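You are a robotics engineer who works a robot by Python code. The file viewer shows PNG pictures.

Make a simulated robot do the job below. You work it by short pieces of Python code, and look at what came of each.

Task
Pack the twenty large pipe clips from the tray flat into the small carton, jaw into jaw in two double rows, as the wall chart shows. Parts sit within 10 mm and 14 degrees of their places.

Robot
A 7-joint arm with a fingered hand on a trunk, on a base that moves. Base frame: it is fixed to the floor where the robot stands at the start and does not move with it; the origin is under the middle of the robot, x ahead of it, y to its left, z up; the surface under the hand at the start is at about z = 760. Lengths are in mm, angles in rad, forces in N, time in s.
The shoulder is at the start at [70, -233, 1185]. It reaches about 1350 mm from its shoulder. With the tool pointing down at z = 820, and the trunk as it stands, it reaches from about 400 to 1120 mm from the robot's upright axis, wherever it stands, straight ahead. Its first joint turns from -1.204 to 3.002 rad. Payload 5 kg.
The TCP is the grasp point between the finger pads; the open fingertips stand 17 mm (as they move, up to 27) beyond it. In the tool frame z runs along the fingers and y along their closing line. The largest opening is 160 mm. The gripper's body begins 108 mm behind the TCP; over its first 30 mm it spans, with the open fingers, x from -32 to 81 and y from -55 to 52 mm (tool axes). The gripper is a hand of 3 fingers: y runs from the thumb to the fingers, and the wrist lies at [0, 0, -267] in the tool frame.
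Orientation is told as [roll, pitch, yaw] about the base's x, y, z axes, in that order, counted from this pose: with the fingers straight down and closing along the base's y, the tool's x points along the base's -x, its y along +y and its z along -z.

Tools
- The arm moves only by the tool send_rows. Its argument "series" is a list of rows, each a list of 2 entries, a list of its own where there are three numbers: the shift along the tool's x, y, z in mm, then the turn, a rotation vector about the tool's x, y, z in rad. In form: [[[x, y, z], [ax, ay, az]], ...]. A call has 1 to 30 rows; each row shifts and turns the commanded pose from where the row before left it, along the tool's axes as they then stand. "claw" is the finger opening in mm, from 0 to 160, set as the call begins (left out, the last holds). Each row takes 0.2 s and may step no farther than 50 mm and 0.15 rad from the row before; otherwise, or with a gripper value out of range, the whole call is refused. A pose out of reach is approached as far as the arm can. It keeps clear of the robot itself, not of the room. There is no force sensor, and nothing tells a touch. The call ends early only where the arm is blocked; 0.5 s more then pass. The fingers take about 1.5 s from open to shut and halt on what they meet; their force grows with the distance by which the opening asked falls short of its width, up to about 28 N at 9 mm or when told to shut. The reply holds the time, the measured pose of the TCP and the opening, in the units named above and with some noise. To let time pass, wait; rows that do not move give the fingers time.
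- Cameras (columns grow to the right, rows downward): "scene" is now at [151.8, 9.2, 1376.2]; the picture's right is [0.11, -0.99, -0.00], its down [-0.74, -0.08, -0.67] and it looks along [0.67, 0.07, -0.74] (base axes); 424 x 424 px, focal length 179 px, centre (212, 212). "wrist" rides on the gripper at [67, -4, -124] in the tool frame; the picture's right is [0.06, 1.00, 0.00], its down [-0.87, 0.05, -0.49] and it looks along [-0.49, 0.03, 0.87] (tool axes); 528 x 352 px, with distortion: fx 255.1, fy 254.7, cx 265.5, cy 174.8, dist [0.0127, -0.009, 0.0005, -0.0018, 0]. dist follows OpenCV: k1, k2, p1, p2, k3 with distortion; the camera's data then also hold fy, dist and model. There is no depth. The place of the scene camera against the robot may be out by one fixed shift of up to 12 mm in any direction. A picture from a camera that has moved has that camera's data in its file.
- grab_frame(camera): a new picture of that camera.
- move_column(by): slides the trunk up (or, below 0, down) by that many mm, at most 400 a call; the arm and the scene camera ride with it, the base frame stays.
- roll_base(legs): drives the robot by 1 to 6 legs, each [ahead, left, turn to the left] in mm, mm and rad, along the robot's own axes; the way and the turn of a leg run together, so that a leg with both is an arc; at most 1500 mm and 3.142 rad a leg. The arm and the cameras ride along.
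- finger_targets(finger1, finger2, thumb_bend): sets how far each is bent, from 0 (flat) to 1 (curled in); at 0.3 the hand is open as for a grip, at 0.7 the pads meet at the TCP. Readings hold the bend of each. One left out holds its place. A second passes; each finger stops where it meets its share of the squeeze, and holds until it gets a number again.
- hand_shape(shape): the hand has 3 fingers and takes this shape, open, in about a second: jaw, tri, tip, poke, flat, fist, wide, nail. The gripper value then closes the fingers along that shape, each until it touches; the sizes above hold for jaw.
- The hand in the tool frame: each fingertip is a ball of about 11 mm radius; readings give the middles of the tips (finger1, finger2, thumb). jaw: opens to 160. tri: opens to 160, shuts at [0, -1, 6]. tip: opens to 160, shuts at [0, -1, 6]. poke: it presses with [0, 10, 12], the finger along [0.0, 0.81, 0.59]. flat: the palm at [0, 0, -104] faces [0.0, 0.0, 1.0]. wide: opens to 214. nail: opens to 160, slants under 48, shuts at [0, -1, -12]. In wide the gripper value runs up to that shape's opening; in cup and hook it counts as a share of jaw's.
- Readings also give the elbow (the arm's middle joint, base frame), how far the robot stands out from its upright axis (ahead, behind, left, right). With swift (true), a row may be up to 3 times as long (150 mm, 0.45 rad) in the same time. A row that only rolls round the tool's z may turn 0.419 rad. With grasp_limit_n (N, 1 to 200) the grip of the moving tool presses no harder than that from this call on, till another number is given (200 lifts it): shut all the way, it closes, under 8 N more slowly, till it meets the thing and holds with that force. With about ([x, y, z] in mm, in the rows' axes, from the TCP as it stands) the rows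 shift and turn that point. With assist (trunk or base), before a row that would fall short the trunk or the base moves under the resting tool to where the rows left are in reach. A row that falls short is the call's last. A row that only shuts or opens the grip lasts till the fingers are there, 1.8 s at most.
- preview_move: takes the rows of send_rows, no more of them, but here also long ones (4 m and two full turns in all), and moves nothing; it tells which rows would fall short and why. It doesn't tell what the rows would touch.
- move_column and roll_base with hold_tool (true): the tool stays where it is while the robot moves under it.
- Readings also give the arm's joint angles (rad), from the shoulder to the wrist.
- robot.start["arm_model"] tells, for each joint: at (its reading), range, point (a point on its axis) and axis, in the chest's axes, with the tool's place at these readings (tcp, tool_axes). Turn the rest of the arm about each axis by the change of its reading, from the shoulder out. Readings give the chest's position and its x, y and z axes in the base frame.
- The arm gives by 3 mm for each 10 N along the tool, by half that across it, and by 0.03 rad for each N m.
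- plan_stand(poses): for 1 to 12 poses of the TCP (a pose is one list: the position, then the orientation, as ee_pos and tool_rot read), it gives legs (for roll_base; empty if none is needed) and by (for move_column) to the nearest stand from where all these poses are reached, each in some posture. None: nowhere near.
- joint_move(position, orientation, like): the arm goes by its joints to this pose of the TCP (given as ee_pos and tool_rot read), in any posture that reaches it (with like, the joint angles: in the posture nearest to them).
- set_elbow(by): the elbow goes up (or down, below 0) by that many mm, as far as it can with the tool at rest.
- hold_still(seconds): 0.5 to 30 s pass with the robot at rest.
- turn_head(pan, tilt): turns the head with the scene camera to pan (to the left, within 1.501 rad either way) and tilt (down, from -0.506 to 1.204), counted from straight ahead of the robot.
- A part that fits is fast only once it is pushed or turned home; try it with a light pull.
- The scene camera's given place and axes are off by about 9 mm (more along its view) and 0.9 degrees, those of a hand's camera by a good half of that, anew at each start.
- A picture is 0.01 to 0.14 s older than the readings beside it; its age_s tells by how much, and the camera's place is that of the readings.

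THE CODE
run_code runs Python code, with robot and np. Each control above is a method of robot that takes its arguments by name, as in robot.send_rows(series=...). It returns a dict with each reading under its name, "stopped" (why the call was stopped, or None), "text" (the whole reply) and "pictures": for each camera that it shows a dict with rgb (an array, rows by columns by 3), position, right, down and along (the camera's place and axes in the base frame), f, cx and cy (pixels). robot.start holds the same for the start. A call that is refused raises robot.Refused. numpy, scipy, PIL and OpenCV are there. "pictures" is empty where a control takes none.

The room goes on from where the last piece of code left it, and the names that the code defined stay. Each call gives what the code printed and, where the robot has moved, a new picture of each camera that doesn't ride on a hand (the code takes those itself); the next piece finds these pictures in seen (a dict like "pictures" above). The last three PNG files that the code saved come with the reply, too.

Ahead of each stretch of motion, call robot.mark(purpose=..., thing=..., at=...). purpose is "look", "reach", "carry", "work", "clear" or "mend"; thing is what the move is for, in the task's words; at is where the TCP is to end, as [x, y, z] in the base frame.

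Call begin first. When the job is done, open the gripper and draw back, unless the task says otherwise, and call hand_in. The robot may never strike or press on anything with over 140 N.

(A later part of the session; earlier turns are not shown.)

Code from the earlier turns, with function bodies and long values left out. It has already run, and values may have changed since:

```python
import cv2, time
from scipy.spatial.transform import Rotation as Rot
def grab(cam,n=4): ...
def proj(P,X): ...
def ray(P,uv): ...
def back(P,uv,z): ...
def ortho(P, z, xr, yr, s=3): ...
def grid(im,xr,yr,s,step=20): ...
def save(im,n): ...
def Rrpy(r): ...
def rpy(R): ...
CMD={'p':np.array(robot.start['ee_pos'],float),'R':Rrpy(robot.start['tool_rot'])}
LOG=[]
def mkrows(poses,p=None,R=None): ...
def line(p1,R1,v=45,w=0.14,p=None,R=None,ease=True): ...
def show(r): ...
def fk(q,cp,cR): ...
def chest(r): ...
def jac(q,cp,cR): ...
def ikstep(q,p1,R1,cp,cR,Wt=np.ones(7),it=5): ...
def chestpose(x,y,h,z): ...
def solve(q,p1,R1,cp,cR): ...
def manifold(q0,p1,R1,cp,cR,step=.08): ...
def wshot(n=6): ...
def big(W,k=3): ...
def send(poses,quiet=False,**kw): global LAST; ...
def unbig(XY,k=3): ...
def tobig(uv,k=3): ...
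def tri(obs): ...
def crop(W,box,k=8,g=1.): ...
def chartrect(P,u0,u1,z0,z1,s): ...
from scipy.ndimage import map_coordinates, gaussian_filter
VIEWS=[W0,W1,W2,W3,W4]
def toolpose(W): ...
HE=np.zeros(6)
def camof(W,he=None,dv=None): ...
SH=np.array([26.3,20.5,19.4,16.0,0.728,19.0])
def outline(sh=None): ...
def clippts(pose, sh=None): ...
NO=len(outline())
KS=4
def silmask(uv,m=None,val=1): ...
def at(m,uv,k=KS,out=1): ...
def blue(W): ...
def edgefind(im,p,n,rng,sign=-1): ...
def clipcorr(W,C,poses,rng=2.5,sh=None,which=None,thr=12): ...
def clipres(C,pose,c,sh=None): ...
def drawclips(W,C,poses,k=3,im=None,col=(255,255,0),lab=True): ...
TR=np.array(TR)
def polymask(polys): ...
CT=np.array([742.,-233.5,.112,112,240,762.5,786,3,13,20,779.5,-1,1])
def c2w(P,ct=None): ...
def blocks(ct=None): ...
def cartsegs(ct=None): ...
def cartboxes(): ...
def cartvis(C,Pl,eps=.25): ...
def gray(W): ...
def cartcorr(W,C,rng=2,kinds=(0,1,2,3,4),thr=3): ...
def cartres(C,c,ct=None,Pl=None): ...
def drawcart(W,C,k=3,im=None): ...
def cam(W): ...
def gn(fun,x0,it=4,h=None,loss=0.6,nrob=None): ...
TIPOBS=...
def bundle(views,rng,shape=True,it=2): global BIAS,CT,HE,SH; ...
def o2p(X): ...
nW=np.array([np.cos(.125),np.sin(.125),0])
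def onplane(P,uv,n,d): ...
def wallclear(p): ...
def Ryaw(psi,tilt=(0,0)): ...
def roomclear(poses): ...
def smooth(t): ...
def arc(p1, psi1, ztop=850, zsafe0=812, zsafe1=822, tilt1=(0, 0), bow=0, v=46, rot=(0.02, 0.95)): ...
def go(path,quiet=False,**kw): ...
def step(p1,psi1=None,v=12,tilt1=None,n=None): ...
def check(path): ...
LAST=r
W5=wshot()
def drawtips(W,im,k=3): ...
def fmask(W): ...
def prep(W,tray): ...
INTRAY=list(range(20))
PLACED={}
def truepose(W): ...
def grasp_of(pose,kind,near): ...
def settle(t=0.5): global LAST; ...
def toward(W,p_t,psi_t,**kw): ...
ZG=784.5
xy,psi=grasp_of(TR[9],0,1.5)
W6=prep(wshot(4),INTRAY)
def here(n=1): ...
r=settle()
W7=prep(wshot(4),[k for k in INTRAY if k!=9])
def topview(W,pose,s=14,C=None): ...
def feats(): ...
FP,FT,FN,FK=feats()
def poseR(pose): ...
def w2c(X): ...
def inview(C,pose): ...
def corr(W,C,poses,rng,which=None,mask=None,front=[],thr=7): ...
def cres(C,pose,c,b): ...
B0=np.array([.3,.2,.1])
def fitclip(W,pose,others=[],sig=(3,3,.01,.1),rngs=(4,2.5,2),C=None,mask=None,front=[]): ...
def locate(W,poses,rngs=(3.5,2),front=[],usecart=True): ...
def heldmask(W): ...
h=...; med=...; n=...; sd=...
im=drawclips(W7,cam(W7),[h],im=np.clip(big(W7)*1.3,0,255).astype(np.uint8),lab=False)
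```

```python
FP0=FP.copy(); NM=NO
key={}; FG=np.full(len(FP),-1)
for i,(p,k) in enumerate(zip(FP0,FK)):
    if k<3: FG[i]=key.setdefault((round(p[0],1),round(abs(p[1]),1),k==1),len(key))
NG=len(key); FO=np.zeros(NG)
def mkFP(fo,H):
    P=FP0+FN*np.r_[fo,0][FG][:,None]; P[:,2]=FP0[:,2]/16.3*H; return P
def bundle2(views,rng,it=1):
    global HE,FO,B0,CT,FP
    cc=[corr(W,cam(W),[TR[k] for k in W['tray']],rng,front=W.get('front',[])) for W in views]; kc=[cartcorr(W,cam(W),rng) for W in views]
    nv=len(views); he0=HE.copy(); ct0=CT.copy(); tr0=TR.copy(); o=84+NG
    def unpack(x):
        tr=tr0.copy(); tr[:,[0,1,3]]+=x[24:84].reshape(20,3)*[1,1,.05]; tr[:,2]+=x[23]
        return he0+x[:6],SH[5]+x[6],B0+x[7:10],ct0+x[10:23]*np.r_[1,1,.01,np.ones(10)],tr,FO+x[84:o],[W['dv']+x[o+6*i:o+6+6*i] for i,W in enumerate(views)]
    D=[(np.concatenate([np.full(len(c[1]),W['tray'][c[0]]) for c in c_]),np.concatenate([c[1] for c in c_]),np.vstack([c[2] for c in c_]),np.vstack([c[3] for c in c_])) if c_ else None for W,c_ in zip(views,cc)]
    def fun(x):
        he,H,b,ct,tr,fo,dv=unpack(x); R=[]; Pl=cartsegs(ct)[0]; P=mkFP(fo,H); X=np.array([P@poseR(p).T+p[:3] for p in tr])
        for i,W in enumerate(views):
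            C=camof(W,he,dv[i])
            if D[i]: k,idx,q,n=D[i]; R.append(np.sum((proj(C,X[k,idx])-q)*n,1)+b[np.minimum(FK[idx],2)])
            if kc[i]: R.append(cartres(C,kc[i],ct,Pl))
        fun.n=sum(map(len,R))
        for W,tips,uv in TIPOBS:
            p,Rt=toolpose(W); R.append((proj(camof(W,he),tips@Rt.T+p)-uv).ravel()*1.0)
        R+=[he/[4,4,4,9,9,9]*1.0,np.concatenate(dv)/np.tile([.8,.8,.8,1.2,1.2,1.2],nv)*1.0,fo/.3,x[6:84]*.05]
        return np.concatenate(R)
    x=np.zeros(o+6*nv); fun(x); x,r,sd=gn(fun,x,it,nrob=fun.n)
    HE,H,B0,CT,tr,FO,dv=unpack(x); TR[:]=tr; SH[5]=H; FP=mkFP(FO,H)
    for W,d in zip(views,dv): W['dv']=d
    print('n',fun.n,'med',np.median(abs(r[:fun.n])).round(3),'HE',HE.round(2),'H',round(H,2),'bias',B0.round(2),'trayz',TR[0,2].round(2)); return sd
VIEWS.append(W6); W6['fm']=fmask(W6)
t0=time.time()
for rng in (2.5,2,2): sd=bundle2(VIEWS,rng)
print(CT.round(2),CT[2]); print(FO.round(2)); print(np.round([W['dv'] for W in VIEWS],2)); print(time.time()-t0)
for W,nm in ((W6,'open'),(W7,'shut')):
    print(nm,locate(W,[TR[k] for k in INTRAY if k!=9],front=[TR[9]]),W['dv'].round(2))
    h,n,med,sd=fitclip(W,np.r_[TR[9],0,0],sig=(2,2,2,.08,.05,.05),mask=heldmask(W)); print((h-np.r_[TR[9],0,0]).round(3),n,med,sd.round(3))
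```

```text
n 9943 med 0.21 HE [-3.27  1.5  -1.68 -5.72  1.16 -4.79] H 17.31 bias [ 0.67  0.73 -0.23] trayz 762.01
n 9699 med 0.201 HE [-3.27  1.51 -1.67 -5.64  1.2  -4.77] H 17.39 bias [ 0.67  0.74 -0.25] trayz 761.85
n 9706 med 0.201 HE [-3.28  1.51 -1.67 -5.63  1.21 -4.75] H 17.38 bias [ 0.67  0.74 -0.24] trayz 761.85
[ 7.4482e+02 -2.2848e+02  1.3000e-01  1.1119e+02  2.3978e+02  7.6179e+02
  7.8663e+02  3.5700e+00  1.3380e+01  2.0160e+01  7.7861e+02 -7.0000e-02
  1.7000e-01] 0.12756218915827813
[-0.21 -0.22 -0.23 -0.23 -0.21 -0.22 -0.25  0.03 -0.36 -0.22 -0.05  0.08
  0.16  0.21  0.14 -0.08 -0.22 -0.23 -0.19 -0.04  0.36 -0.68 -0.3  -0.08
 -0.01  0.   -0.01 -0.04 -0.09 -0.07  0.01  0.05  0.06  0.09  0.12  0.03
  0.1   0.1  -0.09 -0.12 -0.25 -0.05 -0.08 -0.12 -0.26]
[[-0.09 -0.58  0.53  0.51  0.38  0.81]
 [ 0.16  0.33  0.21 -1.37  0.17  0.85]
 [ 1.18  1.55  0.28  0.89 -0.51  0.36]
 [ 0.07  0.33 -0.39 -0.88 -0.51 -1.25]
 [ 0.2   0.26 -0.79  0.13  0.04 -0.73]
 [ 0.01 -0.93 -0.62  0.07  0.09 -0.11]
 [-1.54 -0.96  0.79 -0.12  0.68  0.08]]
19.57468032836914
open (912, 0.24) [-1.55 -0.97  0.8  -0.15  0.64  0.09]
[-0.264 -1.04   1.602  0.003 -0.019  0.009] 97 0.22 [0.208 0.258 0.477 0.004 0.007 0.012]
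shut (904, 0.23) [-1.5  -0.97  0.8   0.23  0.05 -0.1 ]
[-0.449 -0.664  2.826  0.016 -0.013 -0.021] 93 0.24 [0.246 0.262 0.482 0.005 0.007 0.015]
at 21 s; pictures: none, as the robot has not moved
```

```python
ZF=761.85
def slotpose(row,j):
    a={1:28.6,2:27.5,3:-27.5,4:-28.6}[row]; b=-97.9+43.5*j
    if row in(1,3): b=-b
    return np.r_[c2w([a,b,ZF]),CT[2]+(np.pi if row in(1,3) else 0)]
def T2pose(p,R):
    yaw=np.arctan2(R[1,0],R[0,0]); rv=Rot.from_matrix(Rot.from_euler('z',-yaw).as_matrix()@R).as_rotvec(); return np.r_[p,yaw+rv[2],rv[:2]]
def held_world(W,G): p,R=truepose(W); return T2pose(p+R@G[0],R@G[1])
def held_rel(W,h): p,R=truepose(W); return (R.T@(h[:3]-p),R.T@poseR(h))
def wrap(a): return (a+np.pi)%(2*np.pi)-np.pi
def tool_for(G,target,zt,near):
    # tool place and yaw that put the held clip over the target, TCP at height zt
    h=T2pose(np.zeros(3),Ryaw(0,CMD['tilt'])@G[1]); psi=near+wrap(target[3]-h[3]-near); R=Ryaw(psi,CMD['tilt'])
    mid=R@(G[0]+G[1]@[0,0,8.5]); return np.r_[target[:2]-mid[:2],zt],psi
h,n,med,sd=fitclip(W7,np.r_[TR[9]+[0,0,1.1,0],0,0],sig=(2,2,.15,.08,.01,.01),mask=heldmask(W7)); G=held_rel(W7,h); print(G[0].round(2),(h-np.r_[TR[9],0,0]).round(3),n,med)
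INTRAY.remove(9); G9=G
tg=slotpose(4,1); pt,psi=tool_for(G,tg,815,1.7); print(pt,psi)
path=arc(pt+np.r_[nW[:2]*1.5,0],psi,ztop=845,zsafe0=808,zsafe1=822)
if check(path):
    robot.mark(purpose='carry',thing='pipe clip to the small carton',at=[float(pt[0]),float(pt[1]),802])
    go(path); settle()
    W8=prep(wshot(4),INTRAY); h=held_world(W8,G)
    print(locate(W8,[TR[k] for k in INTRAY],front=[h]),W8['dv'].round(2),'off',(truepose(W8)[0]-CMD['p']).round(2))
    h0=held_world(W8,G); h,n,med,sd=fitclip(W8,h0,sig=(2,2,.15,.08,.01,.01),mask=heldmask(W8)); print(held_rel(W8,h)[0].round(2),(h-h0).round(3),n,med)
    h2,n,med,sd=fitclip(W8,h0,sig=(2,2,2,.08,.08,.08),mask=heldmask(W8)); print((h2-h0).round(3),n,med)
    save(drawclips(W8,cam(W8),[h],im=drawcart(W8,cam(W8)),lab=False),'a.png')
```

```text
[ -0.05 -21.54  20.76] [-0.733  0.08   1.19   0.018 -0.006 -0.002] 92 0.3
[ 702.02643172 -288.90329495  815.        ] 1.6962598816314525
rows 12 every row is in reach clear front/side/cab [116.  53. 285.]
{'stopped': None, 'time': 23.4, 'ee_pos': [704.5, -287.7, 817.0], 'tool_rot': [-0.001, -0.002, 1.699], 'finger_gap': 7.7, 'bend': [0.68, 0.68, 0.68], 'fingertips': [[15.3, 13.7, 6.8], [-14.6, 13.4, 5.8], [-0.1, -16.2, 5.2]], 'joint angles': [1.925, 0.75, -2.227, 1.407, -1.204, 0.314, -1.368]}
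   err [1. 1. 2.] [ 0.002 -0.001  0.003] elbow clear 90 chest z 1183.6
(251, 0.45) [-1.82 -1.53 -0.5  -0.62 -0.41  0.34] off [-0.74 -0.61  1.1 ]
[  0.31 -22.21  20.71] [ 0.706 -0.278  0.051 -0.01   0.003  0.004] 88 0.25
[ 0.648 -0.58   0.671 -0.008  0.003  0.01 ] 88 0.24
at 24 s; pictures: scene, a.png
```

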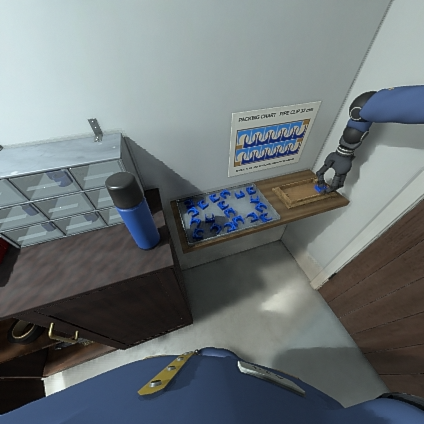

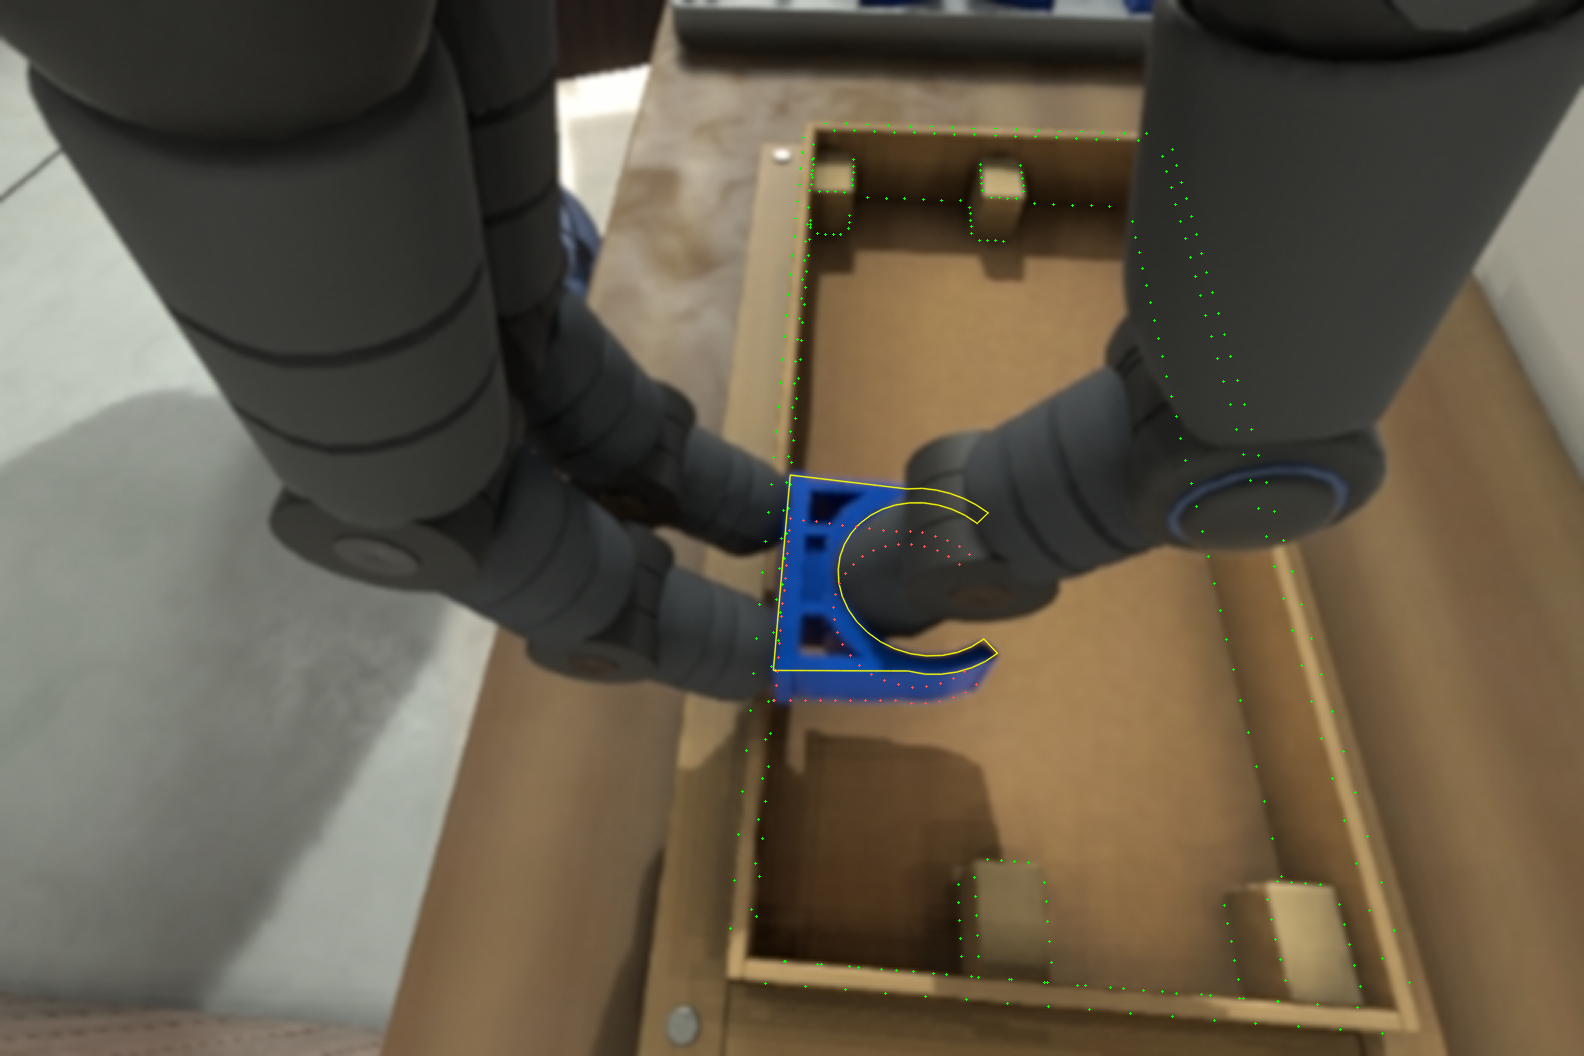

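```python
def chans(W):
    if 'lb' not in W:
        L=(np.clip(W['rgb'],0,255)/255)**2.2*255
        from scipy.ndimage import spline_filter
        W['lb']=spline_filter(L[...,2]-L[...,0]); W['lg']=spline_filter(L@np.array([.5,.4,.1])); W['gb']=blue(W); W['gg']=gray(W)
    return W
def edge2(W,ch,p,n,rng,sign=-1):
    chans(W); s=np.arange(-rng-1,rng+1.01,.25); q=p[:,None,:]+s[None,:,None]*n[:,None,:]; tt=np.c_[-n[:,1],n[:,0]]
    def prof(im,o): 
        v=sum(map_coordinates(im,[q[...,1]+k*tt[:,1:2],q[...,0]+k*tt[:,0:1]],order=o,mode='nearest',prefilter=False) for k in (-.7,.7))/2
        g=(v[:,6:]-v[:,:-6])/1.5; return np.abs(g) if sign==0 else sign*g
    g=prof(W['l'+ch],3); g2=prof(W['g'+ch],1)
    sg=s[3:-3]; i=np.argmax(g,1); ok=(i>0)&(i<len(sg)-1); i=np.clip(i,1,len(sg)-2); k=np.arange(len(p))
    a,b,c=g[k,i-1],g[k,i],g[k,i+1]; d=sg[i]+.25*np.clip(.5*(a-c)/np.minimum(a-2*b+c,-1e-9),-1,1)
    return d,g2[k,i],ok
def corr(W,C,poses,rng,which=None,mask=None,front=[],thr=6):
    uvs=[inview(C,p) for p in poses]; m=np.zeros((352*KS,528*KS),np.uint8); mask=W['fm'] if mask is None else mask
    for u in uvs:
        if u is not None: silmask(u,m)
    if len(front):
        mf=np.zeros_like(m)
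        for p in front: silmask(proj(C,clippts(p)),mf)
        mask=mask|cv2.dilate(mf[KS//2::KS,KS//2::KS],np.ones((3,3),np.uint8))
    out=[]
    for k,u in enumerate(uvs):
        if u is None or (which is not None and k not in which): continue
        R=poseR(poses[k]); X=FP@R.T+poses[k][:3]; p=proj(C,X); t=proj(C,X+FT@R.T)-p; L=np.linalg.norm(t,axis=1)+1e-9; n=np.c_[-t[:,1],t[:,0]]/L[:,None]
        sg=np.where(FK<2,np.sign(np.sum((proj(C,X+FN@R.T)-p)*n,1)),np.where(at(m,p+.6*n)>0,-1,1)); n=n*sg[:,None]
        ok=(FK<2)|((at(m,p+.6*n)==0)&(at(m,p+2*n)==0)&(at(m,p+3.5*n)==0))
        ok&=(L>.3)&(p[:,0]>4)&(p[:,0]<523)&(p[:,1]>4)&(p[:,1]<347)&(at(mask,p+2*n,1)==0)&(at(mask,p-2*n,1)==0)
        if poses[k][1]<-60: ok&=cartvis(C,w2c(X),-1.0)|((FK<2)&cartvis(C,w2c(X),0.))
        # a bottom edge close under a top edge cannot be told from it
        top=np.r_[np.nonzero(FK==0)[0]]; b=np.nonzero(FK==2)[0]; ok[b]&=np.abs(np.sum((p[b]-p[top])*n[b],1))>rng+1.5
        idx=np.nonzero(ok)[0]
        if len(idx)<5: continue
        d,g,o=edge2(W,'b',p[idx],n[idx],rng); o&=g>np.where(FK[idx]<2,thr,thr*.6); idx=idx[o]
        if len(idx)>=5: out.append((k,idx,p[idx]+d[o,None]*n[idx],n[idx]))
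    return out
def cartcorr(W,C,rng=2,kinds=(0,1,2,3,4),thr=2.5):
    Pl,T,K=cartsegs(); X=c2w(Pl); dd=X-C['position']; p=proj(C,X); t=proj(C,c2w(Pl+T))-p; n=np.c_[-t[:,1],t[:,0]]/np.linalg.norm(t,axis=1)[:,None]
    ok=(dd@C['along']>20)&cartvis(C,Pl)&(p[:,0]>4)&(p[:,0]<523)&(p[:,1]>4)&(p[:,1]<347)&np.isin(K,kinds)
    ok&=(np.abs(dd@C['right'])<1.15*(dd@C['along']))&(np.abs(dd@C['down'])<.8*(dd@C['along']))
    bm=cv2.dilate((blue(W)>15).astype(np.uint8)|W.get('fm',0),np.ones((7,7),np.uint8)); ok&=at(bm,np.clip(np.nan_to_num(p),-9,999),1)==0
    idx=np.nonzero(ok)[0]
    if len(idx)==0: return None
    zt=np.where(K==0,1,-1)[:,None]*np.c_[T[:,1],-T[:,0],0*T[:,0]]; sgn=np.sign(np.sum((proj(C,c2w(Pl+zt))-p)*n,1)); n=n*np.where(K<2,sgn,1)[:,None]
    d=np.zeros(len(idx)); g=d.copy(); o=np.zeros(len(idx),bool)
    for sel,sg in ((K[idx]<2,1),(K[idx]>=2,0)):
        if sel.any(): d[sel],g[sel],o[sel]=edge2(W,'g',p[idx[sel]],n[idx[sel]],rng,sg)
    o&=g>thr; idx=idx[o]
    return (idx,p[idx]+d[o,None]*n[idx],n[idx]) if len(idx)>5 else None
W8['front']=[h]; VIEWS.append(W8); B0=np.zeros(3)
for rng in (2.5,2,2): sd=bundle2(VIEWS,rng)
np.set_printoptions(suppress=True,linewidth=160)
print(CT.round(2),CT[2]); print(FO.round(2)); print(np.round([W['dv'] for W in VIEWS],2)); print(sd[:24].round(2))
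for W,nm in ((W6,'open'),(W7,'shut')):
    print(nm,locate(W,[TR[k] for k in INTRAY],front=[TR[9]]),W['dv'].round(2))
    h,n,med,sd=fitclip(W,np.r_[TR[9],0,0],sig=(2,2,2,.08,.05,.05),mask=heldmask(W)); print((h-np.r_[TR[9],0,0]).round(3),n,med,held_rel(W,h)[0].round(2))
h2,n,med,sd=fitclip(W8,held_world(W8,G),sig=(2,2,2,.08,.05,.05),mask=heldmask(W8)); print(held_rel(W8,h2)[0].round(2),h2.round(3),n,med)
save(drawclips(W8,cam(W8),[h2],im=drawcart(W8,cam(W8)),lab=False),'a.png')
```

```text
n 8547 med 0.16 HE [-3.69  1.52 -1.14 -5.48  1.75 -6.75] H 14.7 bias [0.38 0.24 0.7 ] trayz 764.77
n 8483 med 0.156 HE [-3.68  1.49 -1.13 -5.61  1.67 -6.78] H 14.47 bias [0.39 0.24 0.63] trayz 765.05
n 8466 med 0.156 HE [-3.69  1.49 -1.13 -5.6   1.68 -6.76] H 14.46 bias [0.39 0.24 0.62] trayz 765.05
[ 745.19 -227.28    0.13  111.5   240.18  761.91  786.93    2.83   12.77   20.1   778.51    0.24    0.27] 0.1284202311109209
[-0.07 -0.05 -0.07 -0.06 -0.08 -0.11 -0.1   0.11 -0.31 -0.14  0.04  0.16  0.18  0.22  0.12 -0.1  -0.16 -0.14 -0.11  0.04  0.54 -0.45 -0.25 -0.11 -0.07 -0.04
 -0.05 -0.12 -0.17 -0.15 -0.11 -0.1  -0.08 -0.07 -0.05 -0.03 -0.02 -0.01 -0.18 -0.19 -0.23 -0.13 -0.11 -0.06 -0.06]
[[-0.2  -1.12  0.07  0.46  0.34  0.72]
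 [ 0.26  0.36  0.03 -1.07 -0.    0.58]
 [ 1.12  1.17  0.04  0.81 -0.11  0.2 ]
 [ 0.48  0.67 -0.25 -0.33 -0.02 -1.3 ]
 [ 0.42  1.23 -0.29  0.24  0.15 -0.26]
 [ 0.16 -0.9  -0.39  0.72 -0.06 -0.1 ]
 [-1.37 -0.89  1.19  0.26  0.33  0.2 ]
 [-0.87 -0.51 -0.41 -0.34 -0.39  0.01]]
[0.37 0.25 0.74 0.74 0.68 1.56 0.12 0.03 0.06 0.06 0.5  0.46 0.17 0.26 0.49 0.88 0.84 0.08 0.13 0.13 0.86 0.19 0.18 0.81]
open (872, 0.19) [-1.37 -0.9   1.2   0.25  0.33  0.2 ]
[-0.168 -0.785  1.111  0.002 -0.015  0.008] 95 0.21 [  0.38 -21.81  18.02]
shut (859, 0.19) [-1.32 -0.91  1.18  0.68 -0.1   0.03]
[ 0.129 -0.091  2.142  0.013 -0.003 -0.051] 87 0.23 [ -0.25 -22.21  16.98]
[  0.31 -22.54  17.25] [ 726.14  -285.701  798.972    0.126   -0.019   -0.018] 87 0.25
at 24 s; pictures: a.png
```

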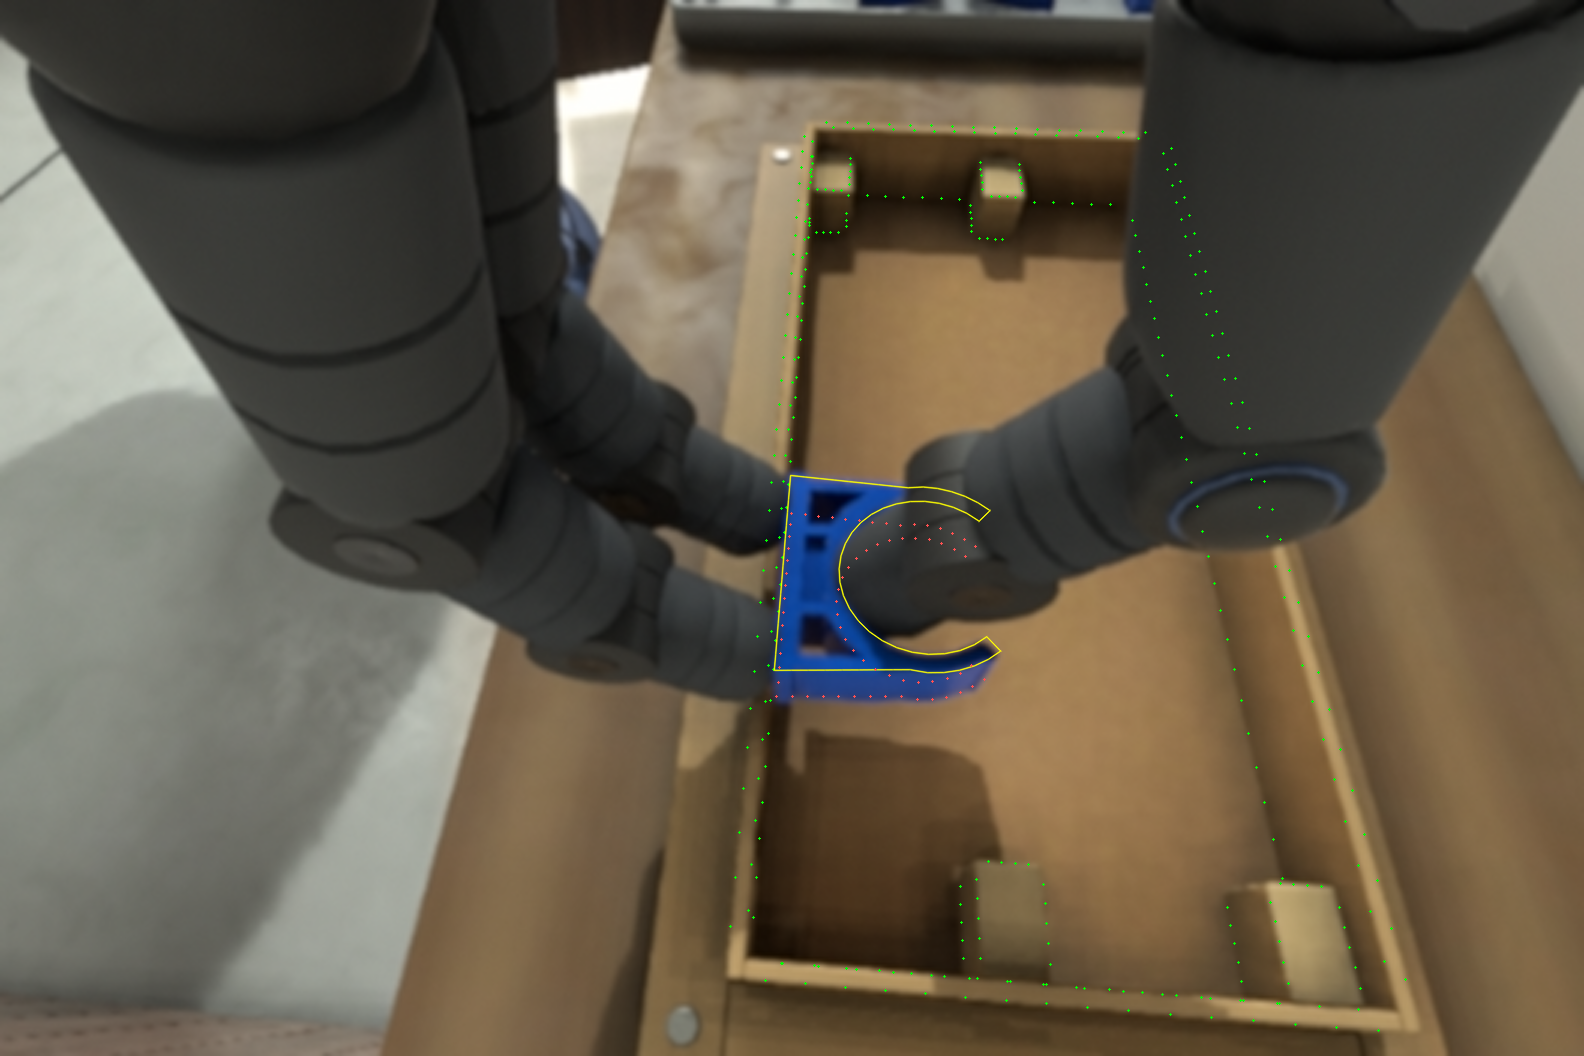

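```python
TR[:,2]=TR[0,2]+SH[5]-16; SH[5]=16; FP=mkFP(FO,16); B0[2]=0.15; ZF=761.9; ZT=TR[0,2]; print(ZT)
GZ=19.7
def measure_held(W,G,free=False):
    h0=held_world(W,G); h,n,med,sd=fitclip(W,h0,sig=(2,2,.2,.08,.012,.012),mask=heldmask(W))
    h2,_,med2,_=fitclip(W,h,sig=(2,2,2,.08,.08,.08),mask=heldmask(W),rngs=(2.5,2))
    G1=held_rel(W,h); print('held',G1[0].round(2),'n',n,med,'| free dz,tilt',(h2-h)[[2,4,5]].round(3),med2)
    return G1,h
def cpose(p): return np.r_[w2c(p[:3])[:2],np.degrees(wrap(2*(p[3]-CT[2]))/2)]
G=(np.array([0.3,-22.2,GZ]),G9[1]); G,h=measure_held(W8,G)
tg=slotpose(4,1); pt,psi=tool_for(G,tg,802.3,1.7)
path=toward(W8,pt,psi,n=2); go(path); settle()
W9=prep(wshot(4),INTRAY); print(locate(W9,[],front=[held_world(W9,G)]),W9['dv'].round(2),'off',(truepose(W9)[0]-pt).round(2))
G,h=measure_held(W9,G); print('held at',cpose(h).round(2),h[2].round(1),'target',cpose(tg).round(2))
```

```text
763.5139743298823
held [ -0.03 -22.43  19.56] n 86 0.29 | free dz,tilt [ 1.13  -0.006 -0.017] 0.19
{'stopped': None, 'time': 24.6, 'ee_pos': [699.8, -286.8, 803.2], 'tool_rot': [-0.001, -0.002, 1.699], 'finger_gap': 7.8, 'bend': [0.68, 0.68, 0.68], 'fingertips': [[15.3, 13.7, 6.8], [-14.6, 13.4, 5.8], [-0.1, -16.2, 5.2]], 'joint angles': [1.909, 0.754, -2.225, 1.412, -1.192, 0.302, -1.365]}
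   err [-1.6  1.5  2.1] [ 0.002 -0.001  0.002] elbow clear 87 chest z 1183.6
(240, 0.32) [ 1.33 -1.16 -0.31 -0.2  -0.45  0.61] off [-0.38 -0.04  0.49]
held [ -0.13 -22.57  19.49] n 87 0.24 | free dz,tilt [ 0.693  0.    -0.017] 0.2
held at [-28.77 -54.38  -0.01] 783.3 target [-28.6 -54.4   0. ]
at 25 s; pictures: scene
```

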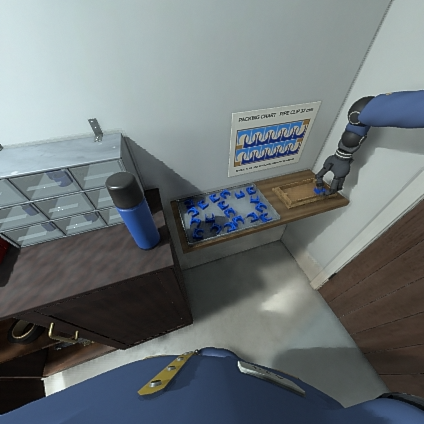

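```python
robot.mark(purpose='clear',thing='pipe clip in the small carton',at=[float(CMD['p'][0]),float(CMD['p'][1]),820])
go(here(),claw=18.5); settle()
W10=prep(wshot(4),INTRAY); p0=np.r_[h[:2],ZF,h[3]]
print(locate(W10,[],front=[p0]),W10['dv'].round(2))
p1,n,med,sd=fitclip(W10,p0,rngs=(6,4,2.5,2)); print('landed',cpose(p1).round(2),n,med,'shift',(cpose(p1)-cpose(h)).round(2))
p2,n,med,sd=fitclip(W10,np.r_[p1,0,0],sig=(2,2,2,.08,.08,.08)); print((p2-np.r_[p1,0,0]).round(3),med)
save(drawclips(W10,cam(W10),[p1],im=drawcart(W10,cam(W10)),lab=False),'a.png')
```

```text
{'stopped': None, 'time': 26.2, 'ee_pos': [701.1, -287.4, 801.9], 'tool_rot': [-0.001, -0.002, 1.699], 'finger_gap': 16.6, 'bend': [0.66, 0.66, 0.66], 'fingertips': [[15.0, 18.7, 6.8], [-14.8, 18.6, 6.3], [-0.2, -21.1, 5.1]], 'joint angles': [1.908, 0.754, -2.225, 1.412, -1.192, 0.3, -1.363]}
   err [-0.3  0.9  0.8] [ 0.002 -0.001  0.002] elbow clear 87 chest z 1183.6
(252, 0.32) [ 0.33 -0.5   0.36 -0.2  -0.52  0.74]
landed [-27.72 -54.02  -2.47] 84 0.22 shift [ 1.05  0.36 -2.46]
[-0.17  -0.778  1.458  0.005 -0.012  0.016] 0.24
at 27 s; pictures: scene, a.png
```

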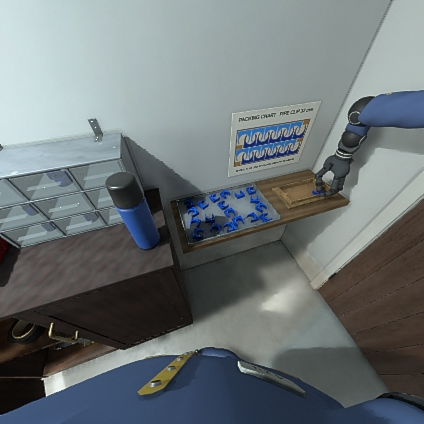

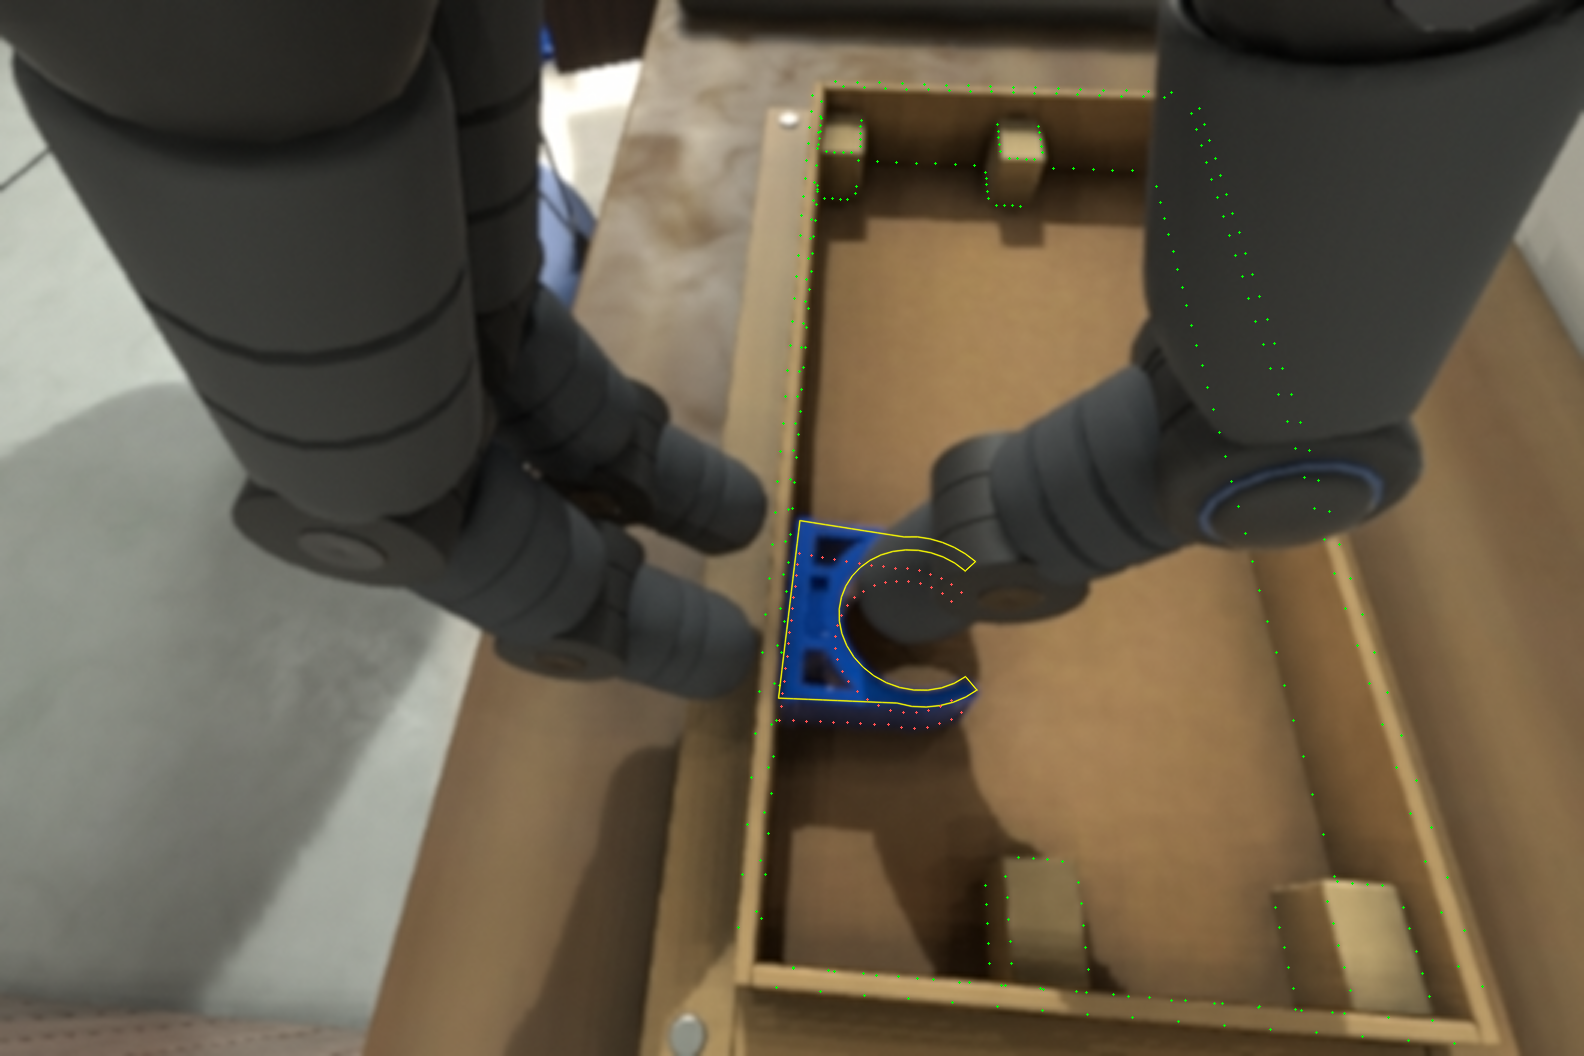

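```python
PLACED[(4,1)]=p1; SHIFT=[((4,1),0,cpose(p1)-cpose(h))]
RIM=np.array([(808,420),(862,3),(598,-30),(545,387)],float)
def dense(pose,sh=None):
    o=outline(); o=np.vstack([o+(np.roll(o,-1,0)-o)*t for t in (0,.25,.5,.75)]); return o@poseR(pose[:4])[:2,:2].T+pose[:2]
def sdist(poly,pts): 
    c=poly.astype(np.float32); return np.array([-cv2.pointPolygonTest(c,(float(x),float(y)),True) for x,y in pts])
def poly(pose): return outline()@poseR(pose[:4])[:2,:2].T+pose[:2]
def tipsxy(xy,psi,tips=((15,19),(-15,19),(0,-22))): return xy+np.array(tips)@Ryaw(psi)[:2,:2].T
def pickroom(k,xy,psi,tips=((15,19),(-15,19),(0,-22))):
    T=tipsxy(xy,psi,tips); d=[(sdist(poly(TR[j]),T).min()-11,j) for j in INTRAY if j!=k]+[((-sdist(RIM,T)).min()-5-11,'rim')]
    m=min(d,key=lambda a:a[0]); return round(float(m[0]),1),m[1],round(float(sdist(poly(TR[k]),T).min()-11),1)
def fl(p): return [float(round(v,1)) for v in p]
ST={}
def pick(k,kind,near,zg=784.5,bow=0,minroom=1.0,force=6):
    xy,psi=grasp_of(TR[k],kind,np.radians(near)); room=pickroom(k,xy,psi); print('clip',k,'psi',round(np.degrees(psi)),'room',room)
    path=arc(np.r_[xy,zg+20],psi,ztop=840,zsafe0=818,zsafe1=812,bow=bow)
    assert room[0]>minroom and check(path)
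    robot.mark(purpose='reach',thing='pipe clip in the tray',at=fl(np.r_[xy,zg])); go(path,quiet=True)
    W=prep(wshot(3),INTRAY); oth=[TR[j] for j in INTRAY if j!=k]
    q=locate(W,[TR[j] for j in INTRAY]+list(PLACED.values())); p,n,med,sd=fitclip(W,TR[k],oth); print(' hover',q,W['dv'].round(1),'clip moved',(p-TR[k]).round(2),n,med,'elbow',int(wallclear(LAST['elbow'])-90))
    ST['Wh']=W; assert n>30 and med<.5; TR[k]=p
    xy,psi=grasp_of(p,kind,psi); go(toward(W,np.r_[xy,zg],psi,n=2),quiet=True)
    W=prep(wshot(3),INTRAY); locate(W,[TR[j] for j in INTRAY]+list(PLACED.values())); off=truepose(W)[0]-np.r_[xy,zg]; print(' down',off.round(2)); ST['Wd']=W
    if abs(off[2])>1.0 or np.linalg.norm(off[:2])>2: go(toward(W,np.r_[xy,zg],psi,n=1),quiet=True); W=prep(wshot(3),INTRAY); locate(W,[TR[j] for j in INTRAY]); print(' again',(truepose(W)[0]-np.r_[xy,zg]).round(2))
    G=held_rel(W,p+[0,0,1.1,0])
    r=go(here(),quiet=True,claw=0,grasp_limit_n=force); print(' gap',r['finger_gap'],r['fingertips'])
    W2=prep(wshot(3),INTRAY); W2['dv']=W['dv'].copy(); G,h=measure_held(W2,G); ST.update(G=G,k=k,kind=kind,Wg=W2); INTRAY.remove(k)
    return G
def clearance(pose,skip=None):
    P=dense(pose); L=w2c(np.c_[P,np.zeros(len(P))])[:,:2]; d={'wall':min((CT[3]/2-abs(L[:,0])).min(),(CT[4]/2-abs(L[:,1])).min())}
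    d['block']=min(np.maximum(np.maximum(b[0]-L[:,0],L[:,0]-b[1]),np.maximum(b[2]-L[:,1],L[:,1]-b[3])).min() for b in blocks())
    for s,q in PLACED.items():
        if s!=skip and np.linalg.norm(q[:2]-pose[:2])<75: d[s]=min(sdist(poly(q),P[np.linalg.norm(P-q[:2],axis=1)<42]).tolist()+sdist(poly(pose),poly(q)).tolist())
    return {s:round(float(v),1) for s,v in d.items() if v<6}
def lowest(xy,psi,tips,margin=.7):
    # lowest TCP height at which the fingertips (shut and opened) clear walls, blocks and packed clips
    z=780
    for t in list(tips)+[(15,18.8,6.8),(-15,18.8,6.4),(0,-21.5,5.1)]:
        c=xy+Ryaw(psi)[:2,:2]@np.array(t[:2]); L=w2c(np.r_[c,0]); rr=11.2 if t[1]>0 else 11.8
        obs=[(np.hypot(max(b[0]-L[0],L[0]-b[1],0),max(b[2]-L[1],L[1]-b[3],0)),b[5]) for b in cartboxes()]+[(max(sdist(poly(q),[c])[0],0),ZF+16.2) for q in PLACED.values()]+[(0,ZF)]
        for d,top in obs:
            if d<rr+.5: z=max(z,top+np.sqrt(max(rr*rr-max(d-.5,0)**2,0))+t[2]+margin)
    return z
def carry(tg,near,bow=0,off=(0,0),zh=814):
    G=ST['G']; pt,psi=tool_for(G,tg,zh,np.radians(near)); o=c2w([off[0],off[1],0])-c2w([0,0,0])
    path=arc(pt+o,psi,ztop=842,zsafe0=806,zsafe1=820,bow=bow); assert check(path)
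    robot.mark(purpose='carry',thing='pipe clip to the small carton',at=fl(np.r_[pt[:2],lowest(pt[:2],psi,LAST['fingertips'])])); go(path,quiet=True)
    return look_held()
def look_held():
    W=prep(wshot(4),INTRAY); q=locate(W,list(PLACED.values()),front=[held_world(W,ST['G'])]); G,h=measure_held(W,ST['G']); ST.update(G=G,W=W,h=h)
    print(' view',q,W['dv'].round(1),'held at',cpose(h).round(2),'z',h[2].round(1),'gap',LAST['finger_gap'],'elbow',int(wallclear(LAST['elbow'])-90)); return W
def lower(tg,force=None,tol=.45,z=None,n=2):
    for i in range(3):
        pt,psi=tool_for(ST['G'],tg,0,CMD['psi']); pt[2]=lowest(pt[:2],psi,LAST['fingertips']) if z is None else z
        e=cpose(ST['h'])-cpose(tg)
        if i and np.hypot(*e[:2])<tol and abs(e[2])<.8 and abs(truepose(ST['W'])[0][2]-pt[2])<1.2: break
        kw=dict(grasp_limit_n=force) if force and not i else {}
        go(toward(ST['W'],pt,psi,n=n if i==0 else 1),quiet=True,**kw); look_held()
    print(' target',cpose(tg).round(2),'tool z',truepose(ST['W'])[0][2].round(1),'of',pt[2].round(1),clearance(ST['h']))
def release(slot,claw=18.5):
    h=ST['h']; robot.mark(purpose='clear',thing='pipe clip in the small carton',at=fl(CMD['p']+[0,0,18])); go(here(),quiet=True,claw=claw)
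    W=prep(wshot(4),INTRAY); W['dv']=ST['W']['dv']+np.r_[np.array(ST['W']['r']['ee_pos'])-W['r']['ee_pos'],0,0,0]; p0=np.r_[h[:2],ZF,h[3]]
    locate(W,list(PLACED.values()),front=[p0]); oth=list(PLACED.values())
    p1,n,med,sd=fitclip(W,p0,oth,rngs=(5,3.5,2.5,2)); p2,_,med2,_=fitclip(W,np.r_[p1,0,0],oth,sig=(2,2,2,.08,.08,.08))
    sh=cpose(p1)-cpose(h); SHIFT.append((slot,ST['kind'],sh)); PLACED[slot]=p1; ST['Wr']=W; RV.append(W)
    print('landed',slot,cpose(p1).round(2),n,med,'shift',sh.round(2),'free dz,tilt',(p2[2]-ZF).round(1),p2[4:].round(3),clearance(p1,slot))
    save(drawclips(W,cam(W),list(PLACED.values()),lab=False,im=np.clip(big(W)*1.25,0,255).astype(np.uint8))[60:,400:1400],'a.png')
RV=[W10]
G=pick(13,-1,41)
W=ST['Wg']; save(drawtips(W,drawclips(W,cam(W),[held_world(W,G)],lab=False))[250:900,450:1300],'a.png')
```

```text
clip 13 psi 41 room (10.3, 10, 2.4)
rows 10 every row is in reach clear front/side/cab [ 83.  59. 329.]
 hover (678, 0.22) [-0.2  1.   1.8  0.9 -0.2  1.1] clip moved [-0.1  -0.05  0.   -0.01] 76 0.34 elbow 178
 down [ 0.11 -0.35 -0.11]
 gap 6.9 [[15.5, 14.1, 5.7], [-14.7, 13.4, 6.1], [-0.5, -13.6, 3.8]]
held [ -2.38 -18.94  19.75] n 75 0.26 | free dz,tilt [-0.588  0.02  -0.014] 0.24
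at 31 s; pictures: scene, a.png
```

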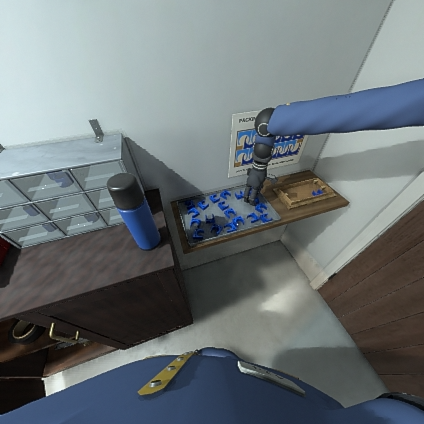

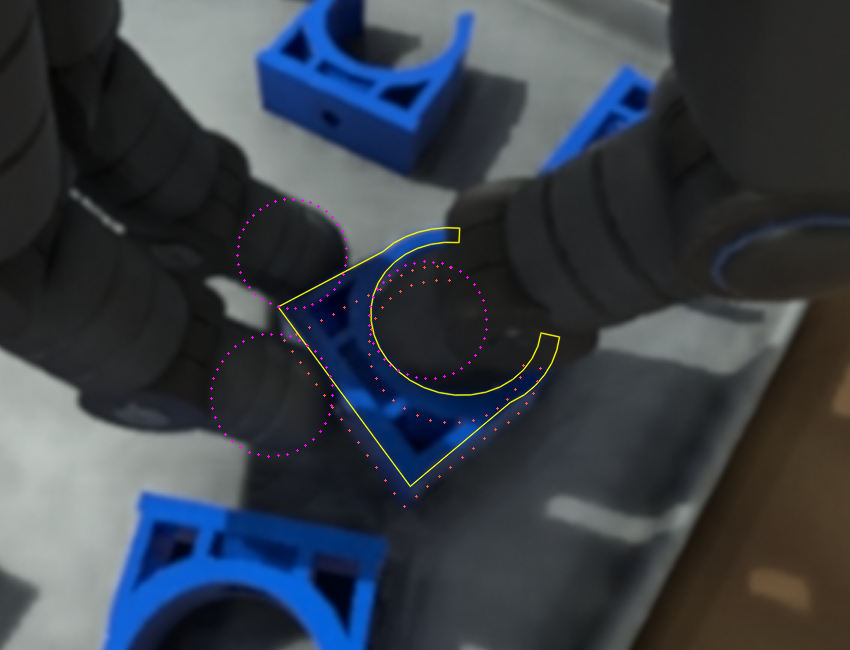

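```python
tg=slotpose(4,0); print(clearance(tg))
carry(tg,65,off=(1,0.3)); lower(tg,force=2.5)
W=ST['W']; save(drawclips(W,cam(W),[ST['h']]+list(PLACED.values()),im=drawcart(W,cam(W)),lab=False),'a.png')
```

```text
{'wall': 0.6, 'block': 3.3, (4, 1): 3.6}
rows 11 every row is in reach clear front/side/cab [ 83.  28. 332.]
held [ -2.3  -19.15  19.67] n 85 0.24 | free dz,tilt [ 0.785 -0.013 -0.006] 0.22
 view (131, 0.25) [ 0.2  0.6 -1.2 -0.6 -0.1  0.3] held at [-27.58 -96.87   0.17] z 794.1 gap 5.6 elbow 88
held [ -2.26 -19.36  19.68] n 84 0.27 | free dz,tilt [-1.001  0.016  0.02 ] 0.23
 view (129, 0.21) [ 0.3  0.4 -0.  -0.1 -0.3  0.2] held at [-27.82 -97.14   0.32] z 788.2 gap 6.1 elbow 92
held [ -2.21 -19.88  19.74] n 76 0.38 | free dz,tilt [-0.813  0.006  0.056] 0.22
 view (128, 0.3) [-0.3  0.9 -0.8 -0.5 -0.2  0.5] held at [-27.7  -97.18  -0.26] z 786.4 gap 6.8 elbow 90
held [ -1.91 -19.8   19.78] n 75 0.41 | free dz,tilt [-1.177  0.017  0.048] 0.23
 view (118, 0.27) [-0.5  0.9 -1.  -0.5 -0.1  0.6] held at [-28.26 -97.6   -0.53] z 785.7 gap 7.1 elbow 90
 target [-28.6 -97.9   0. ] tool z 805.6 of 804.3 {'wall': 0.8, 'block': 3.1, (4, 1): 3.1}
at 36 s; pictures: scene, a.png
```

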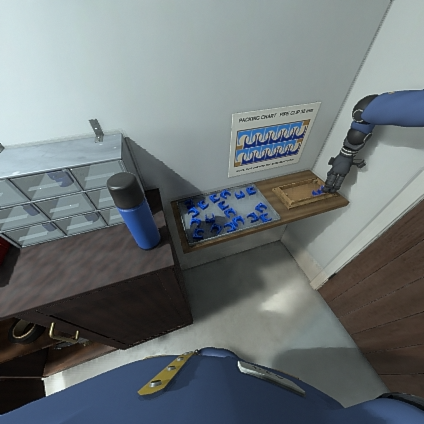

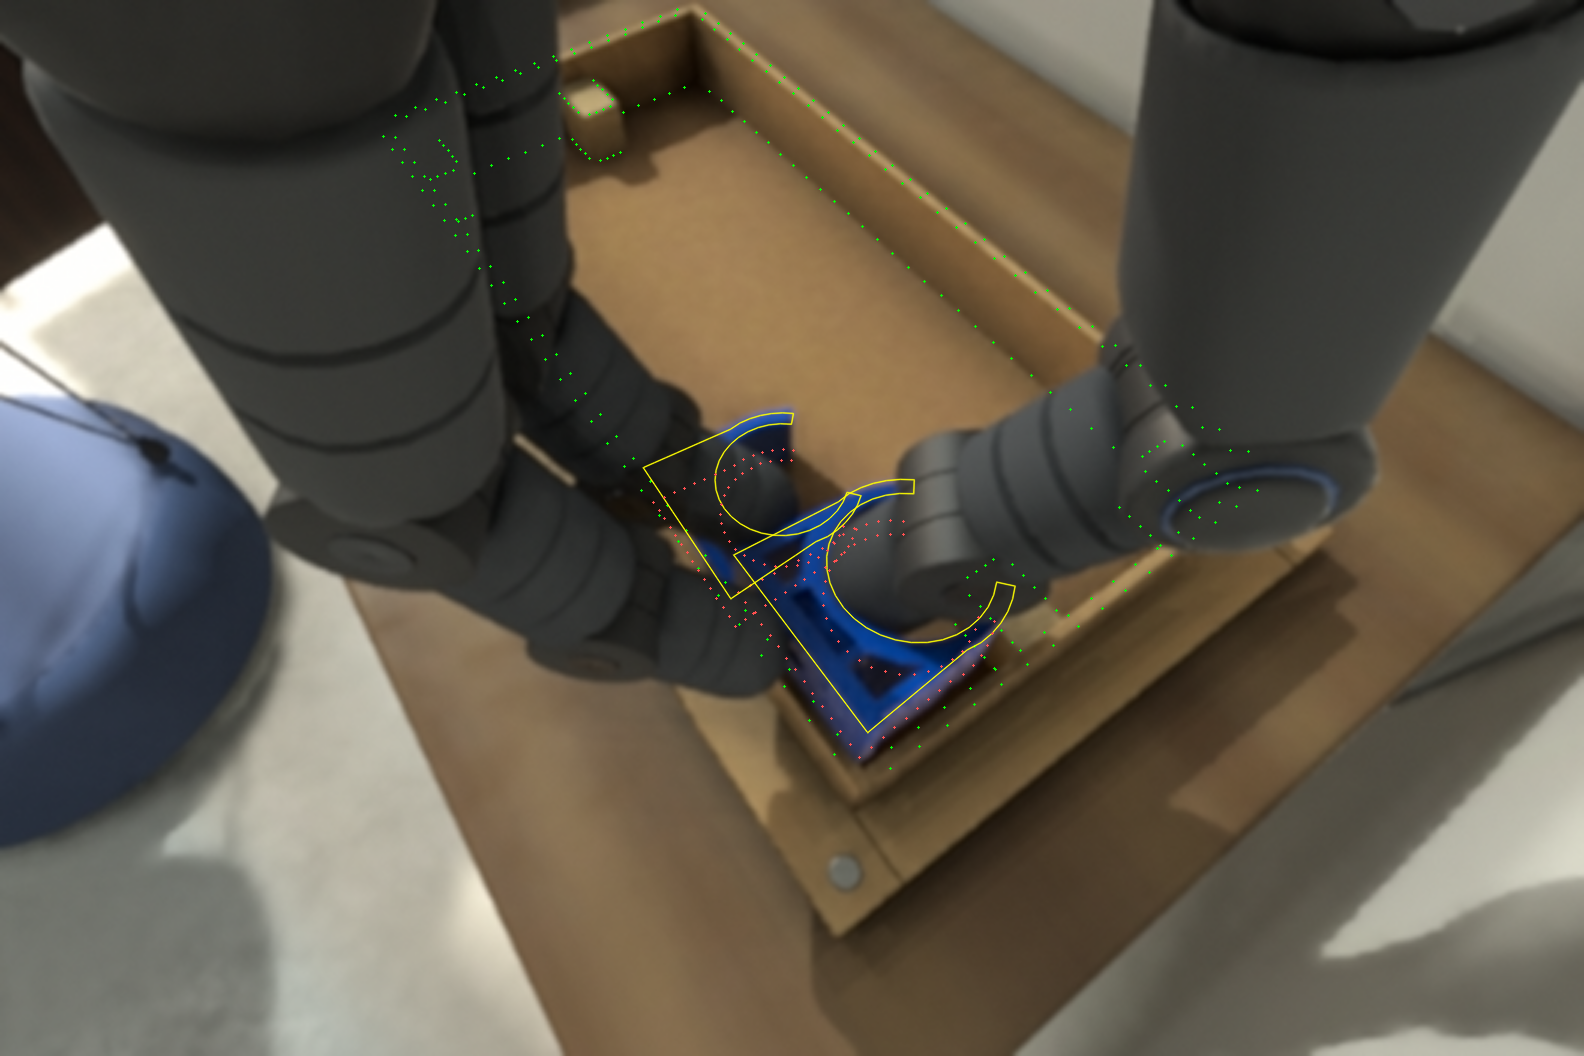

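```python
for c,r in LOG[-5:]: print(r['time'],c['p'].round(1),r['ee_pos'],r['fingertips'],r['chest position'])
release((4,0))
```

```text
31.2 [733.8  55.5 782.7] [732.9, 56.1, 782.8] [[15.5, 14.1, 5.7], [-14.7, 13.4, 6.1], [-0.5, -13.6, 3.8]] [7.7, 400.6, 1186.3]
33.9 [ 713.  -319.7  814. ] [712.6, -319.5, 815.1] [[15.5, 14.1, 5.7], [-14.7, 13.4, 6.1], [-0.5, -13.6, 3.8]] [8.4, 398.9, 1184.4]
34.8 [ 712.3 -320.8  804. ] [712.0, -319.4, 807.9] [[15.1, 13.3, 5.7], [-14.7, 13.4, 6.1], [0.2, -14.4, 5.2]] [7.2, 400.3, 1184.5]
35.4 [ 711.7 -321.5  800.2] [712.5, -319.5, 807.0] [[15.5, 13.4, 4.9], [-14.7, 13.4, 6.1], [0.2, -14.4, 5.2]] [7.9, 401.0, 1184.0]
35.9 [ 710.8 -322.5  798.3] [712.4, -319.8, 806.6] [[15.2, 13.2, 4.1], [-14.7, 13.4, 6.1], [0.2, -14.4, 5.2]] [7.8, 401.4, 1184.0]
landed (4, 0) [-29.27 -98.1    0.08] 57 0.21 shift [-1.01 -0.5   0.61] free dz,tilt 2.2 [-0.014 -0.047] {'wall': -0.1, 'block': 4.0, (4, 1): 3.9}
at 37 s; pictures: scene, a.png
```

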